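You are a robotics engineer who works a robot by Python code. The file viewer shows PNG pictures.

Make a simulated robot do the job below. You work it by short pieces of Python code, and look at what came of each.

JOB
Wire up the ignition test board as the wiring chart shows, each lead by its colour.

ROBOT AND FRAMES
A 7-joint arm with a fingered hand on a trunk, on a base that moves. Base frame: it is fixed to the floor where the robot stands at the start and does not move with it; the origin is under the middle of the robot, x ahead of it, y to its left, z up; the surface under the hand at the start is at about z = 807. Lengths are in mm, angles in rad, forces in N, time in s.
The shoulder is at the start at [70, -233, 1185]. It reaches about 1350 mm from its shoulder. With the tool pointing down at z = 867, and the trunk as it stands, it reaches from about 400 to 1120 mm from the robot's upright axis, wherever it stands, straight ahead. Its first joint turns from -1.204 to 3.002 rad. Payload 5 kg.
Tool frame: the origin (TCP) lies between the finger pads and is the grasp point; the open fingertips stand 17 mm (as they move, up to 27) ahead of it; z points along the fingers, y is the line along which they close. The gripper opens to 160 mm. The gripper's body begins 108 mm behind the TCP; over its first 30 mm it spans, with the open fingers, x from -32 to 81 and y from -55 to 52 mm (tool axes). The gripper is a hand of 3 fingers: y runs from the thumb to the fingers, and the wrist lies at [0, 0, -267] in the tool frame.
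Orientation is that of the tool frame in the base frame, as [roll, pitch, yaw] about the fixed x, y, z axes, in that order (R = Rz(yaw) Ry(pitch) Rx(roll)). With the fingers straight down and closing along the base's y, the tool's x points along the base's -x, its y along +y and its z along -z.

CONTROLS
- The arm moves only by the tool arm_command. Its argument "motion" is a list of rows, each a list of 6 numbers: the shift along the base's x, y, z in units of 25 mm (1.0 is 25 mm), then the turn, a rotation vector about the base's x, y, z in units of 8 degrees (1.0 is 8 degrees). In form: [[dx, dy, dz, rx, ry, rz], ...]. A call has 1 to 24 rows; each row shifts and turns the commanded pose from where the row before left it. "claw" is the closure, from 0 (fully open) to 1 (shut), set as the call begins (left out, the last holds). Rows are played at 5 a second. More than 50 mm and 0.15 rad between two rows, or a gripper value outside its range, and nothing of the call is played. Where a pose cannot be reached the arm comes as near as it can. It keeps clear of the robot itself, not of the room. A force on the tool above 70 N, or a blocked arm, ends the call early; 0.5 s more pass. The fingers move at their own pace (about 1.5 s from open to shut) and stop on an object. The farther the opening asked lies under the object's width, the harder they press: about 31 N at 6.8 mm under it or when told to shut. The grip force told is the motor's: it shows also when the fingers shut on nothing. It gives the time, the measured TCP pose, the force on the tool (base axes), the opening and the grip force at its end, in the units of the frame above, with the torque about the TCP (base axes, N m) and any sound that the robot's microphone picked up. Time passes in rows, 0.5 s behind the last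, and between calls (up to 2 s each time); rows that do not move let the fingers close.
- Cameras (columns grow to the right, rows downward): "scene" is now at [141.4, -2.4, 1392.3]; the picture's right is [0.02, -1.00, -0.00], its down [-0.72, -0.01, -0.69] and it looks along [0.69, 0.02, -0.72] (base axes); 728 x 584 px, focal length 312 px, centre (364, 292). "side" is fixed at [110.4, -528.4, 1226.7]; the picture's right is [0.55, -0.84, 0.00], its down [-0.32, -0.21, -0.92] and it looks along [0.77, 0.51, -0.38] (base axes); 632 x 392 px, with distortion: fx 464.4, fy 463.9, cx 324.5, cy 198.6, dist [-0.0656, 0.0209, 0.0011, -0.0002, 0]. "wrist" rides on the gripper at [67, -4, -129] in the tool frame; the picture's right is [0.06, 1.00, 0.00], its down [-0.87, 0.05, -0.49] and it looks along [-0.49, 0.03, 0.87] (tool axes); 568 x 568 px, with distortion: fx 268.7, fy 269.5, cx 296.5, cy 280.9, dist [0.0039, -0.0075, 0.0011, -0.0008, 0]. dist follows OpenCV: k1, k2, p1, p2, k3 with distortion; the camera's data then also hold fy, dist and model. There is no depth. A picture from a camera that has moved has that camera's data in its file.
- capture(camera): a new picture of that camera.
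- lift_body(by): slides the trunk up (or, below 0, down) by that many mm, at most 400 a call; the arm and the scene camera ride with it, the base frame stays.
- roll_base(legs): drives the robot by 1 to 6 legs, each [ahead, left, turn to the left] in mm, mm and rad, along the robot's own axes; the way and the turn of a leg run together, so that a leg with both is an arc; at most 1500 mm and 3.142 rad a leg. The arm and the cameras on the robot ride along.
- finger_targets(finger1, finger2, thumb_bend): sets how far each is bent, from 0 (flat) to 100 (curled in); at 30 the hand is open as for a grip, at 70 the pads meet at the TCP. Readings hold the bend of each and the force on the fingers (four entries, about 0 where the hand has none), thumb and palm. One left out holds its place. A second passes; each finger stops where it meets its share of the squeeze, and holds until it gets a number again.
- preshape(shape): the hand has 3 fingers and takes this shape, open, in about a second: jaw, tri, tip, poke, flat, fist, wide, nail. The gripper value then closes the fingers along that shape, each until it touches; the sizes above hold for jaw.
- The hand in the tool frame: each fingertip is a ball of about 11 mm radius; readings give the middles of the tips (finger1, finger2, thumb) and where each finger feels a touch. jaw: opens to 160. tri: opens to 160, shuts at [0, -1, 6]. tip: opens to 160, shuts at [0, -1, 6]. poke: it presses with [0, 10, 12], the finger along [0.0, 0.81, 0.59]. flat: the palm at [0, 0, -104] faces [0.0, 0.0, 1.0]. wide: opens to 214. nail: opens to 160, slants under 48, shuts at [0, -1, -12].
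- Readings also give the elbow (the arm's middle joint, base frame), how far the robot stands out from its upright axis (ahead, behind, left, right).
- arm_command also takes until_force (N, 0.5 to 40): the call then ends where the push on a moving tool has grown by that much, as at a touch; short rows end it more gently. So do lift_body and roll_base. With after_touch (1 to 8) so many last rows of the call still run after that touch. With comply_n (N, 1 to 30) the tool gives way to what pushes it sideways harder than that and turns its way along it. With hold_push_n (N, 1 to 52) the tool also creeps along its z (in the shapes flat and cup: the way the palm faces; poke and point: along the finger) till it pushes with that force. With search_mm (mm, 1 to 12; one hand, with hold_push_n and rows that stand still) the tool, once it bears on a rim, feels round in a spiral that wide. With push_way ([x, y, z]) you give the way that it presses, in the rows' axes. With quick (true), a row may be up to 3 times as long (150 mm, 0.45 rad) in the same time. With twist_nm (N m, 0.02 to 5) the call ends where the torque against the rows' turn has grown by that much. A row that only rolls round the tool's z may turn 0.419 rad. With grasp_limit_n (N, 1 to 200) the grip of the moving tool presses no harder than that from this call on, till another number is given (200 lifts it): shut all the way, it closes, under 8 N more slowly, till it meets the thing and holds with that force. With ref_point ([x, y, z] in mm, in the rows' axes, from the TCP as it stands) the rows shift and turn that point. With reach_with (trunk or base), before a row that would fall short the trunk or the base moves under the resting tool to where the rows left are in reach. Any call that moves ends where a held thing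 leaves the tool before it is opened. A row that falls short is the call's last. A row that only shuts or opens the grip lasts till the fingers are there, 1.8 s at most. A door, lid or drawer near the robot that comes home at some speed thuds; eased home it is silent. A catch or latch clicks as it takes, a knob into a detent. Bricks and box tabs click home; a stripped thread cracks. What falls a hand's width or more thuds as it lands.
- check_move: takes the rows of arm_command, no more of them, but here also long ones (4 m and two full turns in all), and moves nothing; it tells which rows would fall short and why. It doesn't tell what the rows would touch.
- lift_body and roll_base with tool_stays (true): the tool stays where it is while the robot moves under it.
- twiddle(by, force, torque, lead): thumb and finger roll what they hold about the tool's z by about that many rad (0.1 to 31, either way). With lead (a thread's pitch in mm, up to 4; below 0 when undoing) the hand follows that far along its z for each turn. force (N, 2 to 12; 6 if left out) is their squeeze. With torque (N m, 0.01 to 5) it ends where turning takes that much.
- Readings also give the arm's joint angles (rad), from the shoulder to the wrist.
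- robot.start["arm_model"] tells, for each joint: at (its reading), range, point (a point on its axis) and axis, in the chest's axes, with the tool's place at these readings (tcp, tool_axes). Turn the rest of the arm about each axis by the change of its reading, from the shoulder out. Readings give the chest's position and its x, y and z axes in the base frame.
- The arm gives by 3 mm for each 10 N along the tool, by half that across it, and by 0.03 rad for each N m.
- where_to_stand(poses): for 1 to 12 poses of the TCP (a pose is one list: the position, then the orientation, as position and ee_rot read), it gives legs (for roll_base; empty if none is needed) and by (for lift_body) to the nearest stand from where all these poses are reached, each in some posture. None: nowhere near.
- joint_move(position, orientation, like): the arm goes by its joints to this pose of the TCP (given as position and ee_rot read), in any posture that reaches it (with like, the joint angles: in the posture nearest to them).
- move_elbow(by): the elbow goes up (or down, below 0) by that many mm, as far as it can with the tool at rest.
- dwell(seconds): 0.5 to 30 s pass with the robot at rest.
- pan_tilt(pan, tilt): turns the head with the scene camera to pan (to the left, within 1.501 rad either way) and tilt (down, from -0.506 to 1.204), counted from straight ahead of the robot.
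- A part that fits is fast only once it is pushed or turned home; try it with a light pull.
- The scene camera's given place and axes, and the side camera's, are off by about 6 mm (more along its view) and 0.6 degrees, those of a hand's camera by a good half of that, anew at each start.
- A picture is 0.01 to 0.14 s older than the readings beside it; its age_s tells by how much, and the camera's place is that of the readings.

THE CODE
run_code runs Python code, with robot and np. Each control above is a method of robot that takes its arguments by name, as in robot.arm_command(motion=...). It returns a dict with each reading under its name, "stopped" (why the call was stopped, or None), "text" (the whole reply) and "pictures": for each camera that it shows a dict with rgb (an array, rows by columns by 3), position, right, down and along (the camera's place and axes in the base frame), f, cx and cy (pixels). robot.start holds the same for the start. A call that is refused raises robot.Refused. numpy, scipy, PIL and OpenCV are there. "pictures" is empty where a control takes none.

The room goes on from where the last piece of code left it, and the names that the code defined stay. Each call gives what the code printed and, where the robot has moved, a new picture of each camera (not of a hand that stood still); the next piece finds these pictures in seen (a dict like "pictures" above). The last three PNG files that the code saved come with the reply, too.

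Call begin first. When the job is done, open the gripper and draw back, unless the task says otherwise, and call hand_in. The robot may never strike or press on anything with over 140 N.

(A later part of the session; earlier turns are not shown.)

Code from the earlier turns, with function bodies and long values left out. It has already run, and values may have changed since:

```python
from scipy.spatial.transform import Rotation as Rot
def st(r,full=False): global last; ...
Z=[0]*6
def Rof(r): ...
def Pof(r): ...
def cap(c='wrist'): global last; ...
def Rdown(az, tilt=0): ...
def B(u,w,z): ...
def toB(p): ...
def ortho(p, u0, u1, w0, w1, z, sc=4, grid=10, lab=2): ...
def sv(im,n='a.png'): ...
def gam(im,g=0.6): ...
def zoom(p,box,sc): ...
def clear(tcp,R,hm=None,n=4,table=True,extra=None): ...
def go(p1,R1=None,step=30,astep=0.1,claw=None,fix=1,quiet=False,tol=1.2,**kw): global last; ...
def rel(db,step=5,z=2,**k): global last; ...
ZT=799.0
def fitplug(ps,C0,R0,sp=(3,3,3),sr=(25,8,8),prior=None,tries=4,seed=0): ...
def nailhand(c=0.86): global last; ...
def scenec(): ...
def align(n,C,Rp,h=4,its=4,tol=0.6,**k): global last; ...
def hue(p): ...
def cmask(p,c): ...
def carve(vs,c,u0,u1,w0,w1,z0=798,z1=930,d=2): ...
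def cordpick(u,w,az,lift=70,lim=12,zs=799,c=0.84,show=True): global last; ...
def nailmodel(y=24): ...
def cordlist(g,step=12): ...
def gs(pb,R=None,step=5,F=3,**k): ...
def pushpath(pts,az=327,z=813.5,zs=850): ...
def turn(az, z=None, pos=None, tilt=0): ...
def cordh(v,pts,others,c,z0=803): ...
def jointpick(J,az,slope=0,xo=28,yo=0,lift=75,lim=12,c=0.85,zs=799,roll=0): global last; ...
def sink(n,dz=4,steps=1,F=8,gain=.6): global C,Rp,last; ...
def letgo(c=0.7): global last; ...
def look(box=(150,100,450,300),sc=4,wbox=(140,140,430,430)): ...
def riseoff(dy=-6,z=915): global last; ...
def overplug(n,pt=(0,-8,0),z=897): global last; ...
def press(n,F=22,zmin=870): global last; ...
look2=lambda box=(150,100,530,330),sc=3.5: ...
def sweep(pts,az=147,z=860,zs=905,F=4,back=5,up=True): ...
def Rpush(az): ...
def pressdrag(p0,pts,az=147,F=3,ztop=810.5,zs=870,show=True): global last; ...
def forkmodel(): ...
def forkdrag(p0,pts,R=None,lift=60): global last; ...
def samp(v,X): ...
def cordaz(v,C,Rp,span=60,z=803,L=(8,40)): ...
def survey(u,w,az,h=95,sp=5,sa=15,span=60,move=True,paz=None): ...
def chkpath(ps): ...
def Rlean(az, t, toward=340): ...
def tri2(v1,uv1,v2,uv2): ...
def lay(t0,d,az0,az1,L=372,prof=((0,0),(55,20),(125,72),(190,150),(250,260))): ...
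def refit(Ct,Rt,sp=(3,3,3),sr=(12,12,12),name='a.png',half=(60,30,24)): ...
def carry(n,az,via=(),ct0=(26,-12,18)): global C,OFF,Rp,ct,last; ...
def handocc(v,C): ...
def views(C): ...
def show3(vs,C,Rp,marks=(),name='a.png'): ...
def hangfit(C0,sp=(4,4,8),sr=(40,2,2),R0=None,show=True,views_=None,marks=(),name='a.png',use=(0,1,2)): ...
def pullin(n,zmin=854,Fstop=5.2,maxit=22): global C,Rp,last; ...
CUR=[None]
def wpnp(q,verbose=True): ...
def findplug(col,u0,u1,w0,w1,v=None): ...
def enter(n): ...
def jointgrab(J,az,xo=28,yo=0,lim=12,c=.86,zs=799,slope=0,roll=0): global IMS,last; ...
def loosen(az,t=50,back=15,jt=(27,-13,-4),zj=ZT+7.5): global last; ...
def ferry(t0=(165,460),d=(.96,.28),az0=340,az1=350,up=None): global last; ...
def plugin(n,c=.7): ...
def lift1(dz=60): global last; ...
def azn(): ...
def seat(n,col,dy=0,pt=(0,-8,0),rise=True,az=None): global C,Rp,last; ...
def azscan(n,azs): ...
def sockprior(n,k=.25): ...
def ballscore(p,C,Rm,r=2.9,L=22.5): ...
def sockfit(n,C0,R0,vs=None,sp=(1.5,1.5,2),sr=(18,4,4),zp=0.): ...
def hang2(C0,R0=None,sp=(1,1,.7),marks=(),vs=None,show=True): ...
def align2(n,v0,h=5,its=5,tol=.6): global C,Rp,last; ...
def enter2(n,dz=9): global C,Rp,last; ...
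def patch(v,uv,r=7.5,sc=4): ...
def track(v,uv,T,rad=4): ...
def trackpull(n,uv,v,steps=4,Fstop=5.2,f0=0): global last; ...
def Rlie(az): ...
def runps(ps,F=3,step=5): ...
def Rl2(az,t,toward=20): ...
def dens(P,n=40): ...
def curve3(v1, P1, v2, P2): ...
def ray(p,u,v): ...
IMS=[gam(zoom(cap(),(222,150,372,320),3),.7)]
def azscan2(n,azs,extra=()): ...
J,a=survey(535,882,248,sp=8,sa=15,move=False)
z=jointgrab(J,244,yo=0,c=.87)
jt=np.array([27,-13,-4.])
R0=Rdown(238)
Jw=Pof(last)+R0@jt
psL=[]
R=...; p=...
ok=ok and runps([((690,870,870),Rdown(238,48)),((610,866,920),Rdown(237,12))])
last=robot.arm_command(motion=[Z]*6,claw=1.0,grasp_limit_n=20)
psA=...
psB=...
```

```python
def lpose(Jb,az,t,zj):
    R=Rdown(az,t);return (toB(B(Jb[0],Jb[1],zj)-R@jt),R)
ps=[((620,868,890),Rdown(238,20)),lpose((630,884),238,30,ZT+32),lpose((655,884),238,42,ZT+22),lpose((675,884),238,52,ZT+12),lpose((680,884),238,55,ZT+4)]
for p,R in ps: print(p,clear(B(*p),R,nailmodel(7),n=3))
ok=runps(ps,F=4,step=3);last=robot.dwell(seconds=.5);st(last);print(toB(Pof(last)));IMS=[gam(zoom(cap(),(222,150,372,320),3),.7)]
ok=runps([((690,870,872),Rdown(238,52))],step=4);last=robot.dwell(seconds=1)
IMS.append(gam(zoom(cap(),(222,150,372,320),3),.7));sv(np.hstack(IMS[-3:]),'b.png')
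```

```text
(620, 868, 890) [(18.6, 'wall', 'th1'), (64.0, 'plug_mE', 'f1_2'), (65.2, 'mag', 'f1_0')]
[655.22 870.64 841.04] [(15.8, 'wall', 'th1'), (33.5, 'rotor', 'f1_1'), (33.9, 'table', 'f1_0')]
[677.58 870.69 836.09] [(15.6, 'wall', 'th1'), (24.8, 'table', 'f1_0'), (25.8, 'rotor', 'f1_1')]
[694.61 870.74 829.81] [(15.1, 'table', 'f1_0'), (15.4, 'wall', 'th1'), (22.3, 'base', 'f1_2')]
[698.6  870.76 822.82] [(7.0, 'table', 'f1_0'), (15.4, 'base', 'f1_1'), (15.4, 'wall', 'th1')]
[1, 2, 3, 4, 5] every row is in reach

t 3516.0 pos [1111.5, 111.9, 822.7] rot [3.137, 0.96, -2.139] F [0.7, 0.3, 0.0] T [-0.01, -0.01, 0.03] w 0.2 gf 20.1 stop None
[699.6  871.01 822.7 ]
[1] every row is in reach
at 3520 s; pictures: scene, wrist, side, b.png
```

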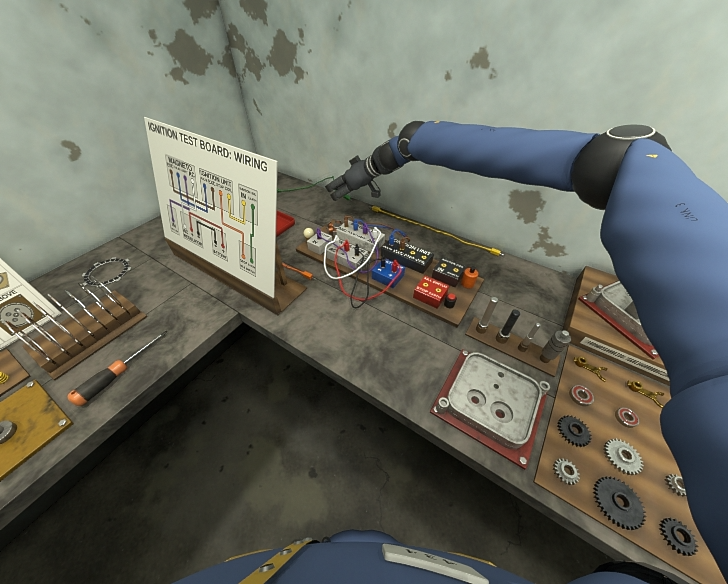

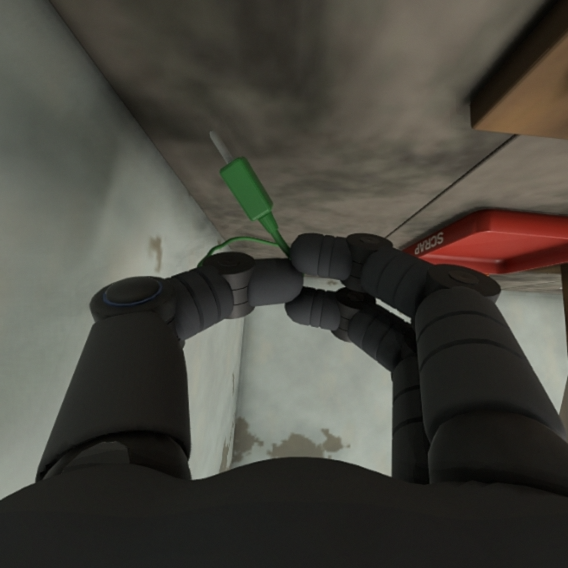

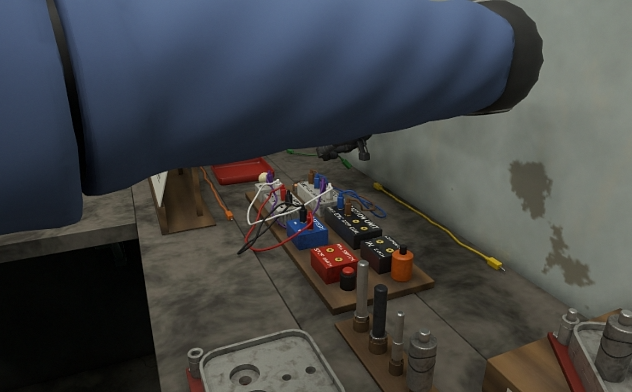

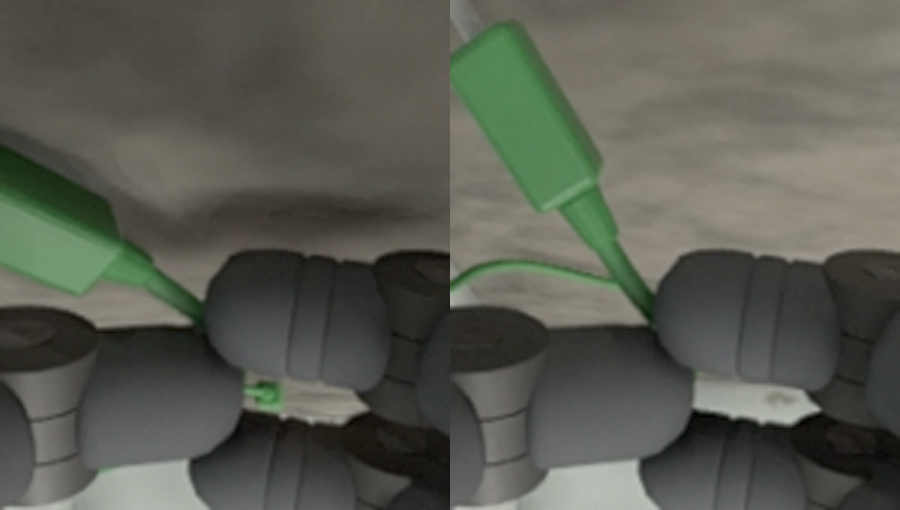

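```python
res=[]
hm=nailmodel(7);pd=np.array([np.cos(np.radians(25)),-np.sin(np.radians(25)),0])
for t in (55,60,65):
  for r in (-20,-10,0,10,20):
    for az in (218,228,238,248):
      for w in (870,885,900):
        R=Rdown(az,t)@Rot.from_euler('x',r,degrees=True).as_matrix();p=B(700,w,ZT+4)-R@jt
        c=clear(p,R,hm,n=1)[0]
        if c[0]>5: res.append((round(np.degrees(np.arcsin(-(R@pd)[2])),1),t,r,az,w,c))
res.sort(reverse=True)
for x in res[:8]: print(x)
```

```text
(np.float64(59.0), 60, -20, 218, 885, (8.4, 'wall', 'th1'))
(np.float64(59.0), 60, -20, 218, 870, (10.8, 'table', 'cam0'))
(np.float64(55.6), 55, -20, 218, 885, (7.3, 'wall', 'th1'))
(np.float64(55.6), 55, -20, 218, 870, (11.6, 'table', 'f1_0'))
(np.float64(55.2), 60, -10, 228, 885, (9.6, 'table', 'f1_0'))
(np.float64(55.2), 60, -10, 228, 870, (9.6, 'table', 'f1_0'))
(np.float64(55.2), 60, -10, 218, 885, (9.6, 'table', 'f1_0'))
(np.float64(55.2), 60, -10, 218, 870, (9.6, 'table', 'f1_0'))
at 3520 s; pictures: none, as the robot has not moved
```

```python
R=Rdown(219,60)@Rot.from_euler('x',-20,degrees=True).as_matrix()
ps=[(toB(B(700,876,z)-R@jt),R) for z in (ZT+50,ZT+15,ZT+1.5)]
for p,R_ in ps: print(p,clear(B(*p),R_,hm,n=3))
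ok=runps(ps,F=4,step=3);last=robot.dwell(seconds=.5);st(last);print(toB(Pof(last)));IMS=[gam(zoom(cap(),(202,150,372,320),3),.7)]
ok=runps([((700,868,880),Rdown(232,52))],step=4);last=robot.dwell(seconds=1)
IMS.append(gam(zoom(cap(),(202,150,372,320),3),.7));sv(np.hstack(IMS[-3:]),'b.png')
```

```text
[716.54 867.16 872.73] [(16.8, 'wall', 'th1'), (56.8, 'table', 'cam0'), (58.5, 'rotor', 'f1_1')]
[716.54 867.16 837.73] [(16.8, 'wall', 'th1'), (21.8, 'table', 'cam0'), (35.2, 'rotor', 'f1_2')]
[716.54 867.16 824.23] [(8.3, 'table', 'cam0'), (16.8, 'wall', 'th1'), (26.1, 'base', 'f1_2')]
[1, 2, 3] every row is in reach

t 3528.7 pos [1117.5, 127.8, 824.9] rot [2.803, 1.048, -2.457] F [-1.0, -0.6, 0.0] T [-0.06, 0.02, 0.02] w 0.2 gf 20.5 stop None
[716.2  867.37 824.9 ]
[1] every row is in reach
at 3534 s; pictures: scene, wrist, side, b.png
```

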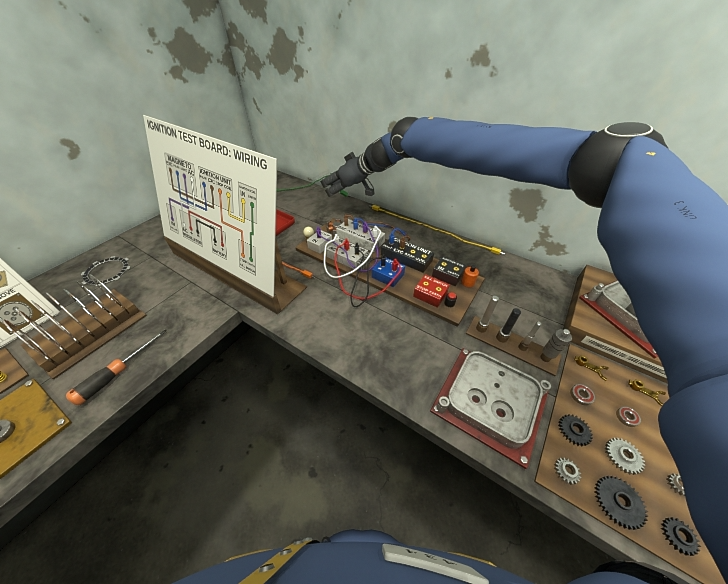

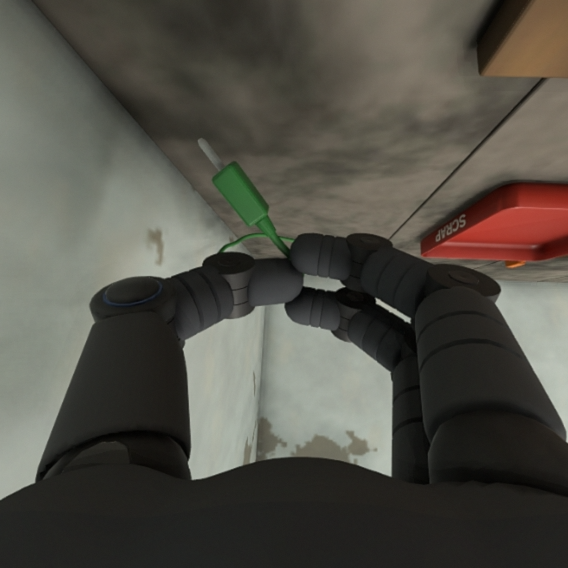

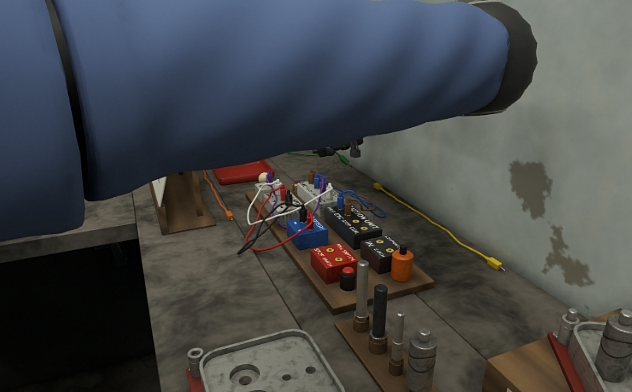

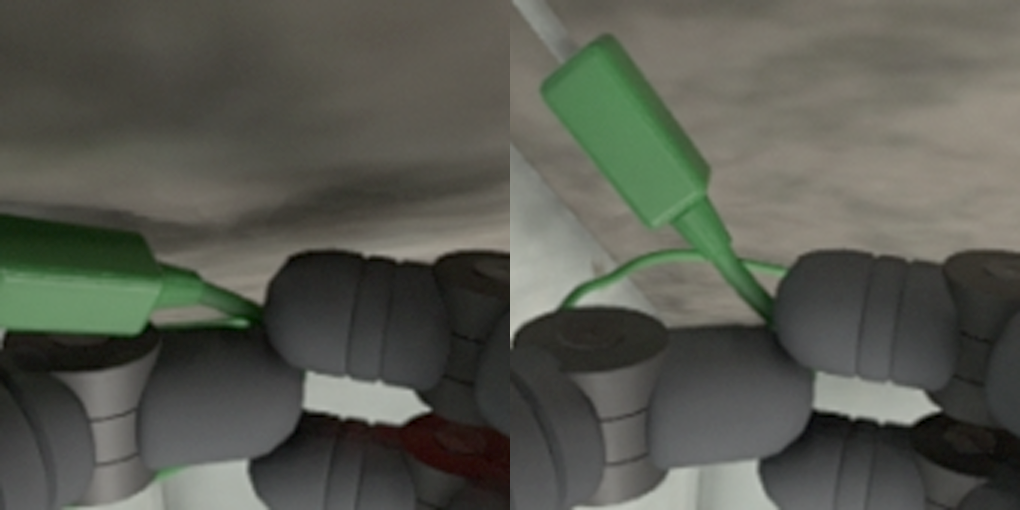

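```python
ok=runps([((640,864,950),Rdown(237,25))]+psA[:4]);last=robot.dwell(seconds=1);im0=zoom(cap('side'),(230,0,510,290),2)
ok=ok and runps(psA[4:]);last=robot.dwell(seconds=3);im1=zoom(cap('side'),(350,60,630,350),2);sv(np.hstack([im0,im1]),'a.png')
psB=[((12,848,1171),Rlean(195,9,0)),((67,848,1151),Rlean(190,8,0)),((130,848,1099),Rlean(175,6,0)),((190,848,1021),Rlean(150,3,0)),((235,850,945),Rdown(125))]
ok=ok and runps(psB);last=robot.dwell(seconds=.5);print(ok);st(last)
sv(ortho(scenec(),-40,460,720,980,806,2.4),'b.png')
```

```text
[1, 2, 3, 4, 6] every row is in reach

[2, 4, 5] every row is in reach

[1, 2, 3, 4, 5] every row is in reach

True
t 3607.2 pos [841.0, -266.5, 946.4] rot [-3.141, 0.003, 2.185] F [0.3, 0.7, -0.4] T [-0.02, -0.05, 0.0] w 0.2 gf 19.7 stop None
at 3607 s; pictures: scene, wrist, side, a.png, b.png
```

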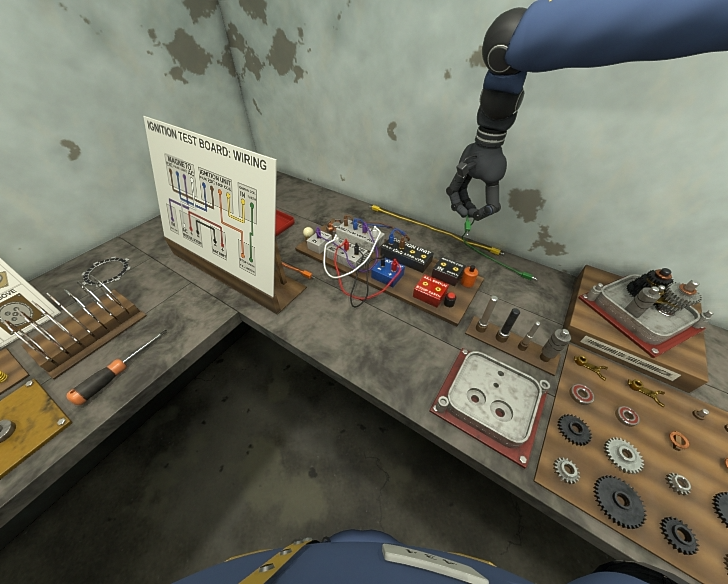

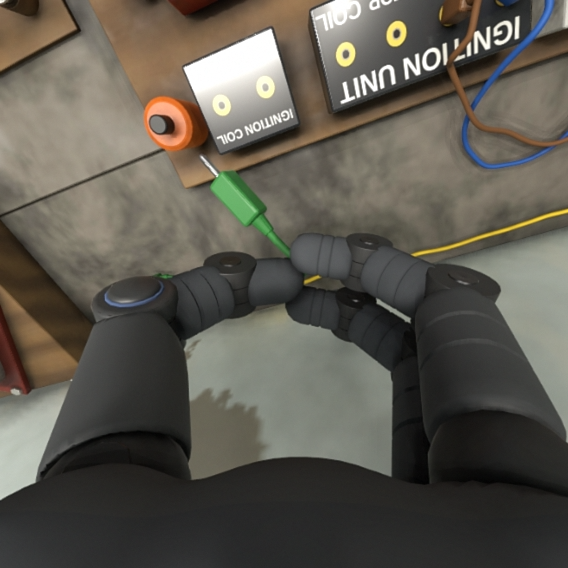

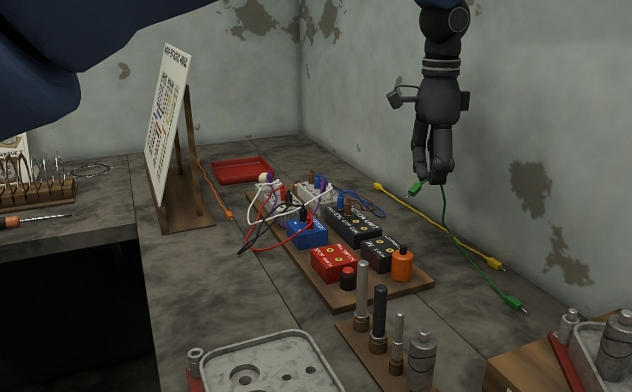

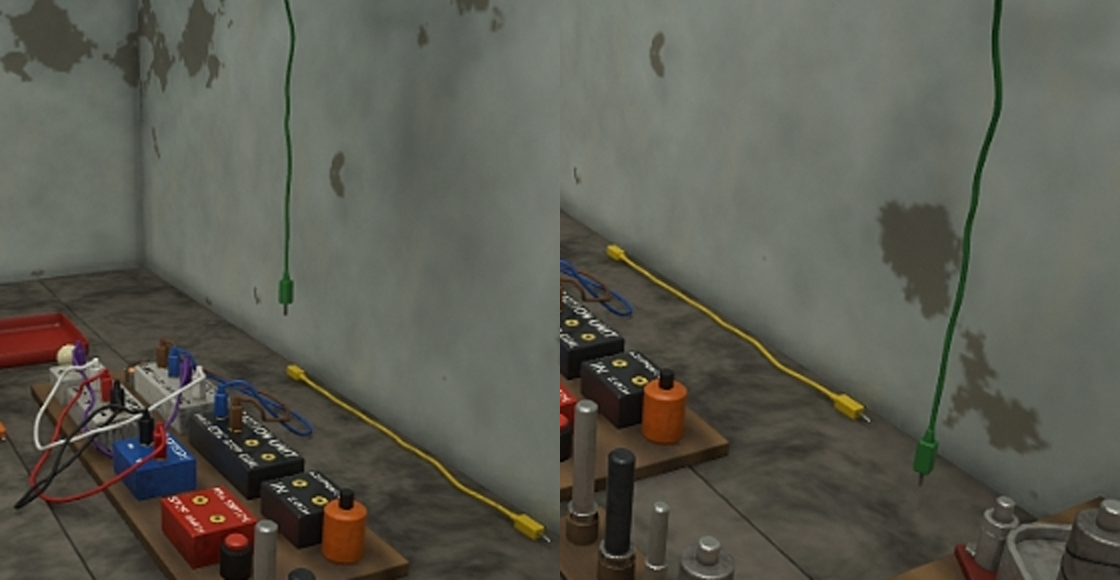

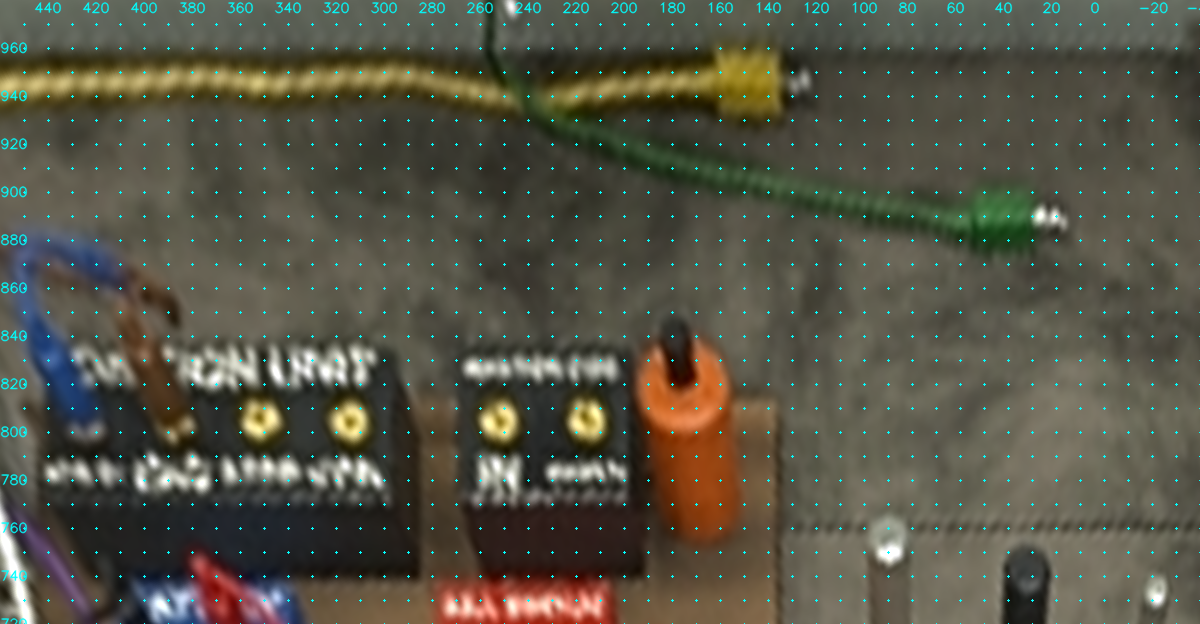

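```python
Rt=Rof(last);dt=np.array([.82,-.53,.2]);dt/=np.linalg.norm(dt);C0=Pof(last)+Rt@(np.array([25,-15,-4.])+22.5*dt)
x=Rt@dt;y=np.cross([0,0,1.],x);y/=np.linalg.norm(y);R0=np.stack([x,y,np.cross(x,y)],1)
vs=views(C0);C,Rp,scs=fitplug(vs,C0,R0,sp=(4,4,4),sr=(30,8,8),tries=3);show3(vs,C,Rp,[])
dt=Rt.T@Rp[:,0];jg=Rt.T@(C-Rp[:,0]*22.5-Pof(last));print(scs,'dir',dt,'joint',jg,'tip',jg+49*dt,np.degrees(np.arctan2(-dt[1],dt[0])))
for az in (85,92,100):
  R=Rdown(az)
  for z in (836,842):
    for wj in (835,800,795,790):
        p=B(285,wj,0)-R@jg;p[2]=z;print(az,z,wj,toB(p),'tip',toB(p+R@(jg+49*dt)),clear(p,R,hm,n=1))
```

```text
[4.8, 4.8, 4.8] dir [ 0.66 -0.7   0.27] joint [ 18.94 -16.59  -5.24] tip [ 51.22 -51.06   7.81] 46.87523269943148
85 836 835 [276.11 858.63 836.  ] tip [297.34 789.49 828.19] [(21.7, 'coilb', 'th1')]
85 836 800 [276.11 823.63 836.  ] tip [297.34 754.48 828.19] [(-7.6, 'coilb', 'th0')]
85 836 795 [276.11 818.63 836.  ] tip [297.34 749.48 828.19] [(-8.1, 'coilb', 'th0')]
85 836 790 [276.11 813.63 836.  ] tip [297.34 744.48 828.19] [(-8.1, 'coilb', 'th0')]
85 842 835 [276.11 858.63 842.  ] tip [297.34 789.49 834.19] [(24.7, 'coilb', 'th1')]
85 842 800 [276.11 823.63 842.  ] tip [297.34 754.48 834.19] [(-2.1, 'coilb', 'th0')]
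85 842 795 [276.11 818.63 842.  ] tip [297.34 749.48 834.19] [(-2.3, 'coilb', 'th0')]
85 842 790 [276.11 813.63 842.  ] tip [297.34 744.48 834.19] [(-2.3, 'coilb', 'th0')]
92 836 835 [279.04 859.55 836.  ] tip [291.69 788.33 828.19] [(25.1, 'coilb', 'th1')]
92 836 800 [279.04 824.54 836.  ] tip [291.69 753.33 828.19] [(-5.6, 'coilb', 'th0')]
92 836 795 [279.04 819.54 836.  ] tip [291.69 748.32 828.19] [(-8.4, 'coilb', 'th0')]
92 836 790 [279.04 814.54 836.  ] tip [291.69 743.32 828.19] [(-8.4, 'coilb', 'th0')]
92 842 835 [279.04 859.55 842.  ] tip [291.69 788.33 834.19] [(28.0, 'coilb', 'th1')]
92 842 800 [279.04 824.54 842.  ] tip [291.69 753.33 834.19] [(-1.0, 'coilb', 'th0')]
92 842 795 [279.04 819.54 842.  ] tip [291.69 748.32 834.19] [(-2.5, 'coilb', 'th0')]
92 842 790 [279.04 814.54 842.  ] tip [291.69 743.32 834.19] [(-2.5, 'coilb', 'th0')]
100 836 835 [282.5  860.14 836.  ] tip [285.11 787.86 828.19] [(29.3, 'coilb', 'th1')]
100 836 800 [282.5  825.14 836.  ] tip [285.11 752.85 828.19] [(-2.1, 'coilb', 'th0')]
100 836 795 [282.5  820.14 836.  ] tip [285.11 747.85 828.19] [(-6.4, 'coilb', 'th0')]
100 836 790 [282.5  815.14 836.  ] tip [285.11 742.85 828.19] [(-8.5, 'coilb', 'th0')]
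100 842 835 [282.5  860.14 842.  ] tip [285.11 787.86 834.19] [(32.0, 'coilb', 'th1')]
100 842 800 [282.5  825.14 842.  ] tip [285.11 752.85 834.19] [(1.4, 'coilb', 'th0')]
100 842 795 [282.5  820.14 842.  ] tip [285.11 747.85 834.19] [(-1.5, 'coilb', 'th0')]
100 842 790 [282.5  815.14 842.  ] tip [285.11 742.85 834.19] [(-2.5, 'coilb', 'th0')]
at 3607 s; pictures: a.png
```

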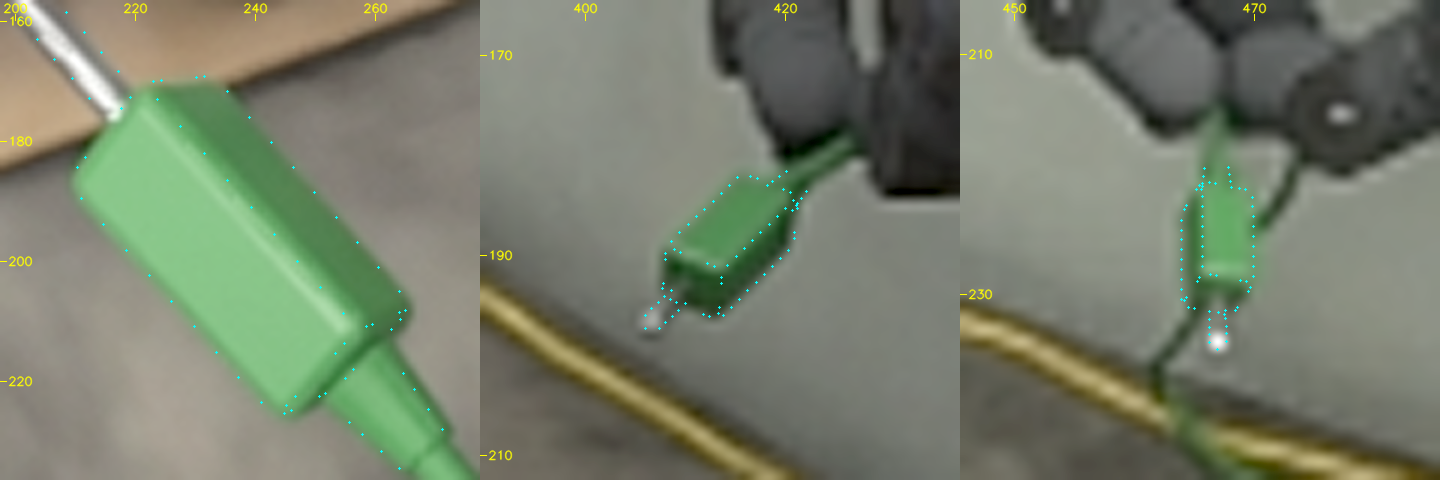

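```python
for z in (850,860,865,870,875,880,885,890):
    print(z,clear(B(167+16,757,z),np.eye(3),(['p'],np.array([[0,0,0,0.]])),table=False,n=2) if isinstance(hm,tuple) else type(hm))
R=Rdown(112)
for wj in (795,790):
  for uj in (215,195,175,155,140):
    p=B(uj,wj,0)-R@jg;p[2]=862;print(uj,wj,toB(p),'tip',toB(p+R@(jg+49*dt)),clear(p,R,hm,n=2))
```

```text
850 [(-1.0, 'coil', 'p'), (5.8, 'coilb', 'p')]
860 [(-1.0, 'coil', 'p'), (10.0, 'coiltip', 'p')]
865 [(1.0, 'coil', 'p'), (10.0, 'coiltip', 'p')]
870 [(6.0, 'coil', 'p'), (10.0, 'coiltip', 'p')]
875 [(10.0, 'coiltip', 'p'), (11.0, 'coil', 'p')]
880 [(11.2, 'coiltip', 'p'), (16.0, 'coil', 'p')]
885 [(14.2, 'coiltip', 'p'), (21.0, 'coil', 'p')]
890 [(18.0, 'coiltip', 'p'), (26.0, 'coil', 'p')]
215 795 [217.76 820.12 862.  ] tip [205.29 748.87 854.19] [(18.3, 'coil', 'th0'), (19.4, 'coilb', 'th0')]
195 795 [197.76 820.12 862.  ] tip [185.28 748.87 854.19] [(14.6, 'coil', 'th0'), (20.9, 'coiltip', 'th1')]
175 795 [177.76 820.12 862.  ] tip [165.28 748.87 854.19] [(19.2, 'coil', 'th0'), (26.2, 'coilb', 'f1_0')]
155 795 [157.75 820.12 862.  ] tip [145.28 748.87 854.19] [(28.9, 'coil', 'f1_0'), (29.5, 'coilb', 'f1_0')]
140 795 [142.75 820.12 862.  ] tip [130.28 748.87 854.19] [(29.5, 'coil', 'f1_0'), (35.7, 'coilb', 'f1_0')]
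215 790 [217.76 815.12 862.  ] tip [205.29 743.87 854.19] [(14.3, 'coil', 'th0'), (18.1, 'coilb', 'th0')]
195 790 [197.76 815.12 862.  ] tip [185.28 743.87 854.19] [(10.3, 'coil', 'th0'), (16.3, 'coiltip', 'th1')]
175 790 [177.76 815.12 862.  ] tip [165.28 743.87 854.19] [(15.3, 'coil', 'th0'), (23.0, 'coilb', 'f1_0')]
155 790 [157.75 815.12 862.  ] tip [145.28 743.87 854.19] [(24.1, 'coil', 'f1_0'), (26.6, 'coilb', 'f1_0')]
140 790 [142.75 815.12 862.  ] tip [130.28 743.87 854.19] [(24.8, 'coil', 'f1_0'), (32.4, 'coilb', 'f1_0')]
at 3607 s; pictures: none, as the robot has not moved
```

```python
R=Rdown(112)
gs((225,830,900),R,step=5,F=3);go(B(218,818,862),R,step=3,quiet=True,tol=1,until_force=3);print(toB(Pof(last)))
IMS=[gam(zoom(cap(),(190,130,372,320),2),.7)]
for u in (195,180,168,156,146):
    ok=gs((u,817,861.5),R,step=2,F=2.5);IMS.append(gam(zoom(cap(),(190,130,372,320),2),.7));print(u,toB(np.array(last['force'])))
    if not ok:break
sv(np.hstack(IMS),'b.png')
```

```text
[217.95 818.49 862.5 ]
195 [-0.44 -0.67 -0.5 ]
180 [ 0.63  0.42 -0.7 ]
168 [ 0.32 -1.52  0.9 ]
156 [ 0.56 -0.24 -0.2 ]
146 [-0.63 -0.42  0.4 ]
at 3627 s; pictures: scene, wrist, side
```

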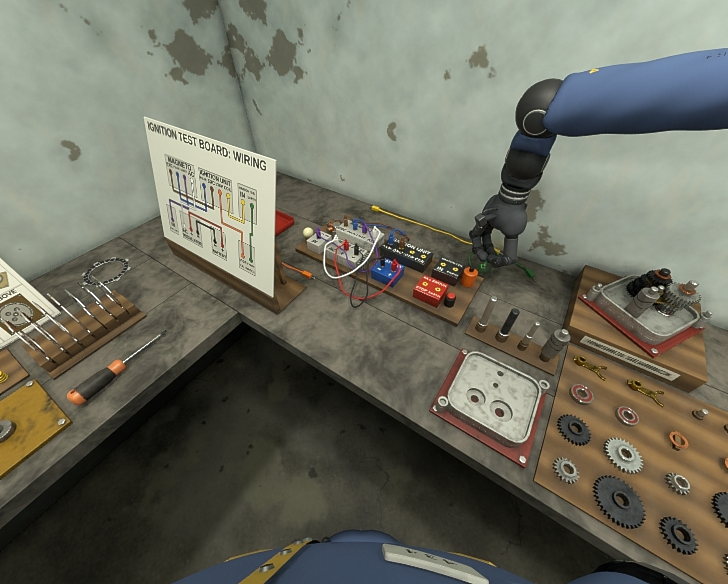

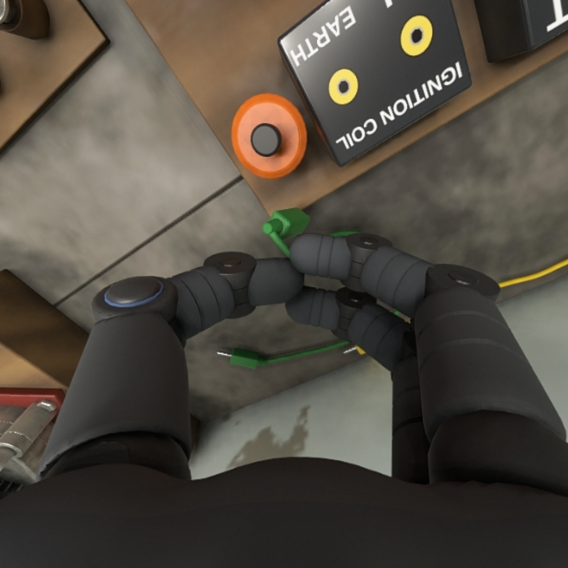

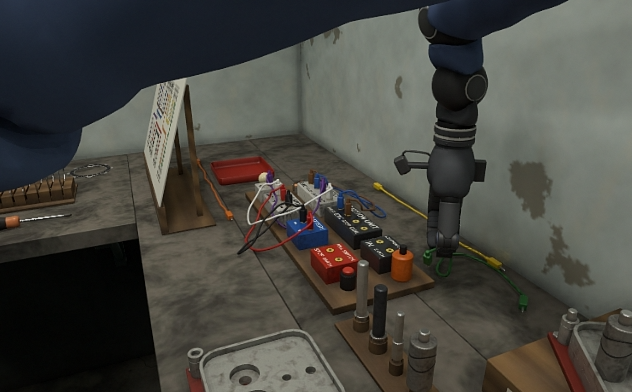

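```python
gs((150,822,915),R,step=4,F=3);gs((250,830,945),Rdown(150),step=6,F=3);gs((335,815,945),Rdown(165),step=5,F=2.5);last=robot.dwell(seconds=1)
sv(ortho(scenec(),-40,460,720,980,806,2.4),'b.png')
```

```text
at 3643 s; pictures: scene, wrist, side, b.png
```

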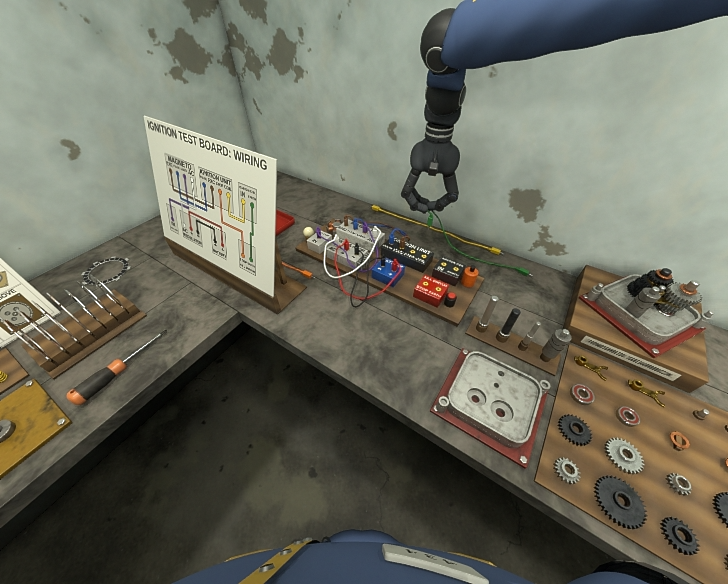

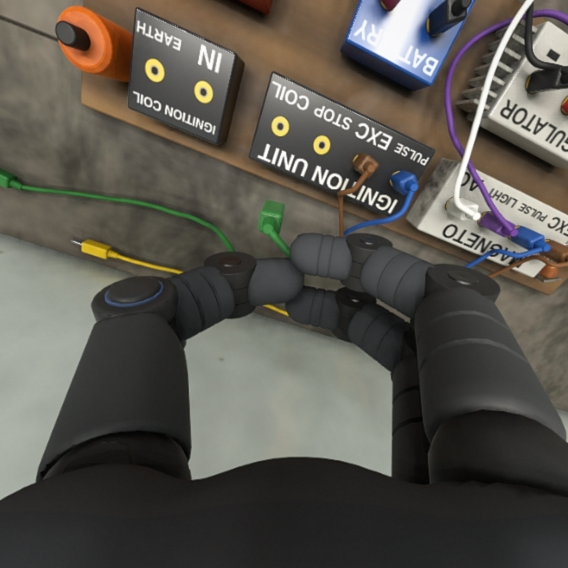

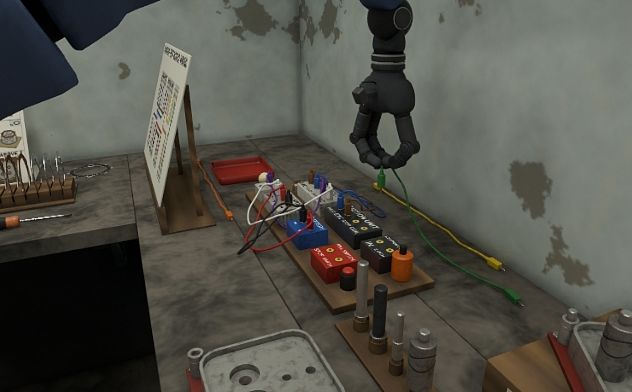

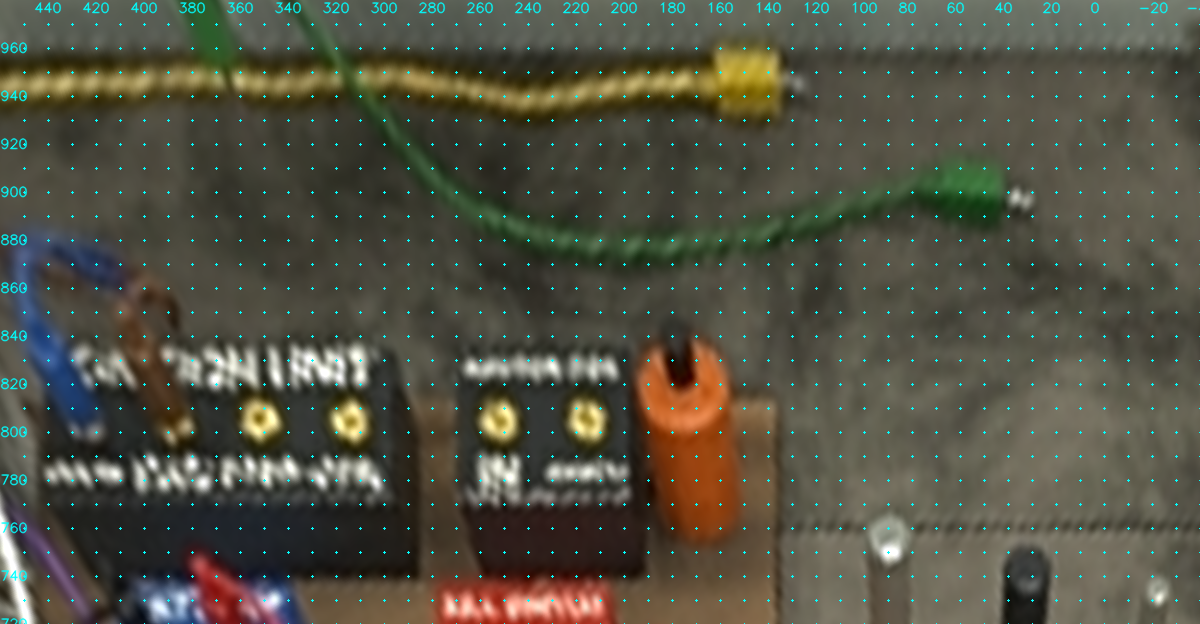

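```python
gs((345,690,945),Rdown(150),step=4,F=2.5);im0=ortho(scenec(),-40,460,740,980,806,2.4)
CUR[0]='cE'
gs((270,770,945),Rdown(195),step=5,F=3);last=robot.dwell(seconds=2)
ok=carry('cE',203,ct0=(22,-16,15))
if ok: C,Rp=align('cE',C,Rp,h=5)
sv(np.vstack([im0,ortho(scenec(),-40,460,740,980,806,2.4)]),'b.png')
```

```text
C [241.46 766.58 927.46] axis [ 0.    0.02 -1.  ] [2.95, 2.94] tool [ 23.6 -18.5  16.3]
in tool [ 23.64 -18.52  16.33]
[(9.2, 'coilb', 'f2_0'), (17.3, 'unit', 'f2_0'), (18.8, 'kill', 'f1_0')] [(13.0, 'coilb', 'th0'), (14.1, 'kill', 'f1_0')]
C [205.06 756.82 891.68] axis [-0.03  0.   -1.  ] [3.23, 3.22] tool [ 25.1 -18.8  12.7]
in tool [ 25.1  -18.77  12.69]
C [205.2  758.   878.77] axis [-0.02 -0.   -1.  ] [3.32, 3.26] tool [ 24.6 -17.4  13.8]
  err [-0.08  0.63  5.33]
C [204.78 757.12 877.43] axis [ 0.01 -0.01 -1.  ] [3.3, 3.3] tool [ 24.4 -18.   14.1]
  err [-0.51 -0.25  3.98]
at 3672 s; pictures: scene, wrist, side, a.png, b.png
```

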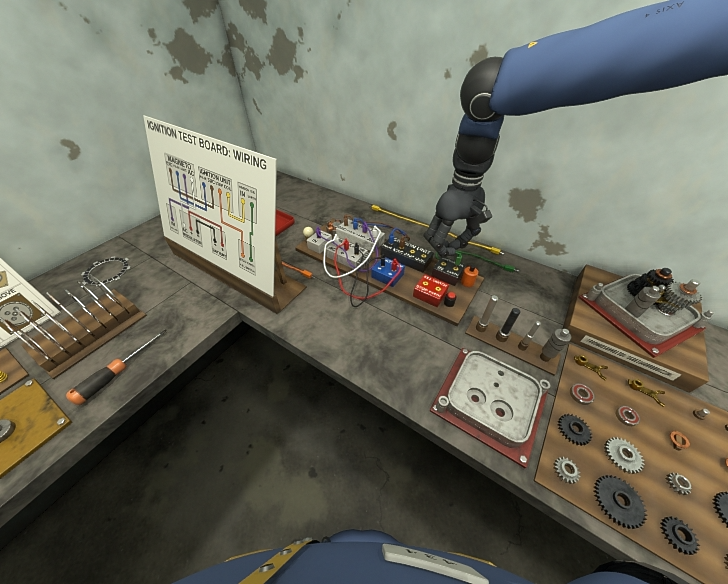

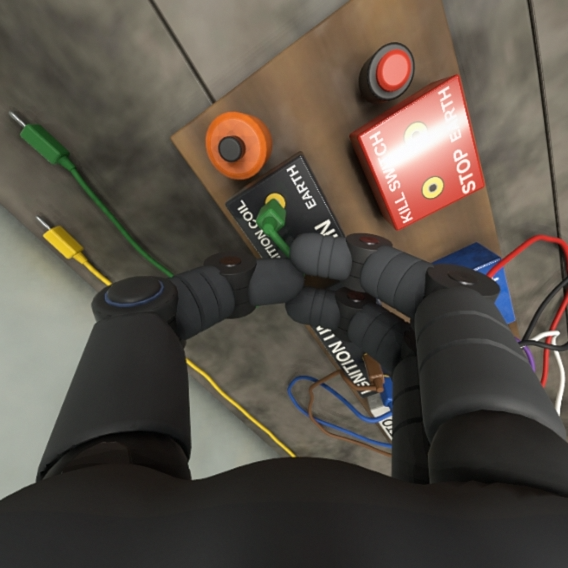

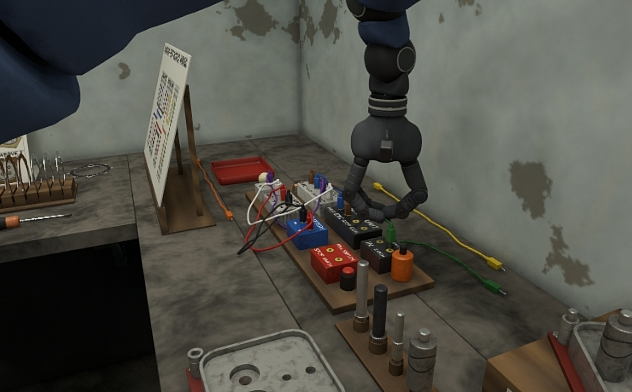

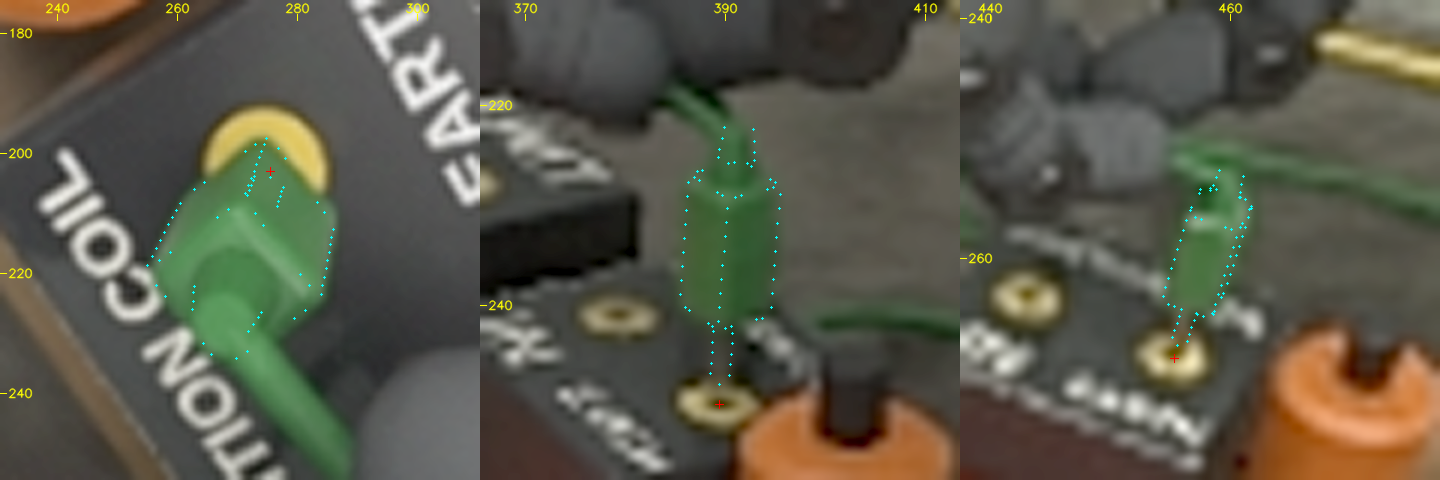

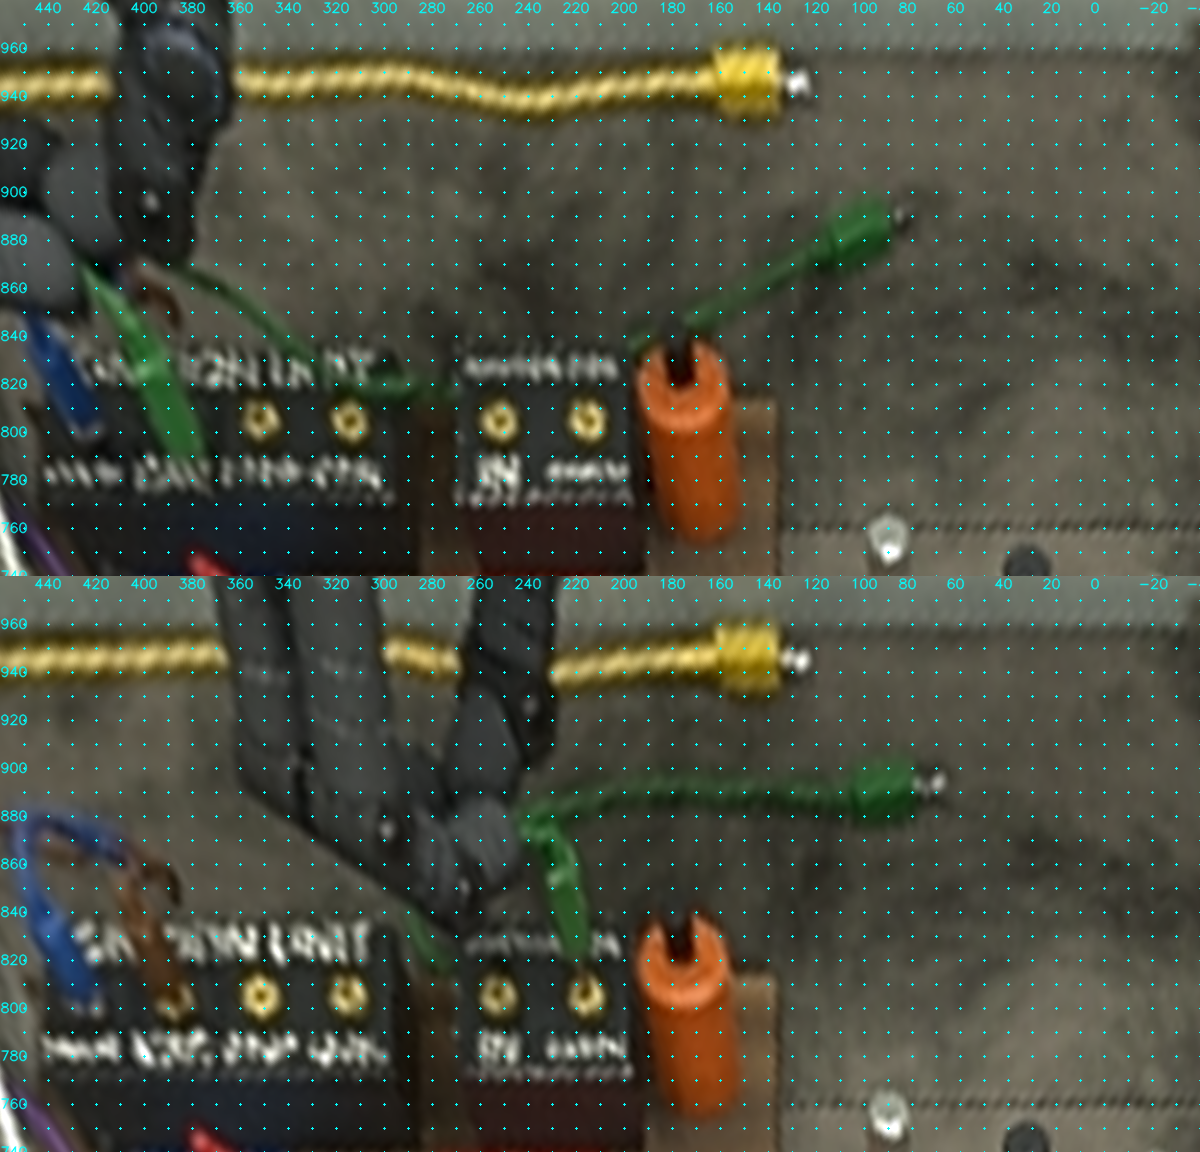

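```python
ok=plugin('cE',.75);print(ok)
```

```text
TCP [235.38 755.76 888.7 ] F [-0.53  0.1   0.  ] None
C [205.19 758.07 872.46] axis [ 0.01  0.01 -1.  ] [3.52, 3.52] tool [ 23.8 -18.8  16.2]
   top err [-0.3   0.58] tip err [ 0.16  0.86 -0.99]
TCP [236.48 754.33 884.6 ] F [-0.6  -0.92  0.  ] None
C [205.52 757.17 871.86] axis [ 0.    0.02 -1.  ] [3.48, 3.48] tool [ 24.1 -19.6  12.7]
   top err [ 0.24 -0.72] tip err [ 0.25  0.43 -1.58]
TCP [235.51 756.15 880.1 ] F [-0.29  0.66  1.5 ] None
C [205.52 757.71 871.99] axis [-0.01 -0.01 -1.  ] [3.37, 3.37] tool [ 24.  -18.    8.1]
   top err [0.48 0.6 ] tip err [-0.04  0.05 -1.45]
entered True
z 877.2 F [ 0.1 -0.   0.1] top [ 2.3 -0.1] tip [ 0.1  0.  -1.2] 4.05 
z 872.9 F [0.1 0.2 0.5] top [ 2.8 -1.8] tip [ 0.2 -0.  -1.4] 4.35 
z 871.3 F [-0.   0.1  0.9] top [ 1.2 -0.5] tip [ 0.2  0.1 -1.5] 4.27 
z 870.5 F [0.5 0.2 2.4] top [-2.1 -0.9] tip [ 0.2 -0.  -1.3] 4.36 
z 867.7 F [0.5 0.  2.8] top [ 0.7 -0.5] tip [-0.1 -0.1 -3.8] 4.29 
z 865.2 F [ 0.2 -0.1  3.2] top [-0.6 -1.8] tip [ 0.   0.4 -7.3] 4.33 
z 862.6 F [ 0.8 -0.3  5.4] top [-1.3 -0.5] tip [ 0.1  0.3 -7.3] 4.45 
t 3686.2 pos [760.2, -219.5, 865.5] rot [-3.141, 0.001, -2.739] F [0.2, -0.3, 0.8] T [-0.02, 0.04, 0.0] w 0.2 gf 9.0 stop None
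t 3688.6 pos [760.2, -219.4, 865.3] rot [3.141, 0.001, -2.739] F [0.2, -0.5, 1.0] T [-0.01, 0.0, -0.01] w 39.4 gf 0.1 stop None
[[14.5, 30.2, -12.0], [-14.6, 31.2, -11.0], [-0.3, -30.9, -12.7]] [0.1, 0.0, 0.1, 0.1, 0.0, 0.0]
True
at 3689 s; pictures: scene, wrist, side, a.png, b.png
```

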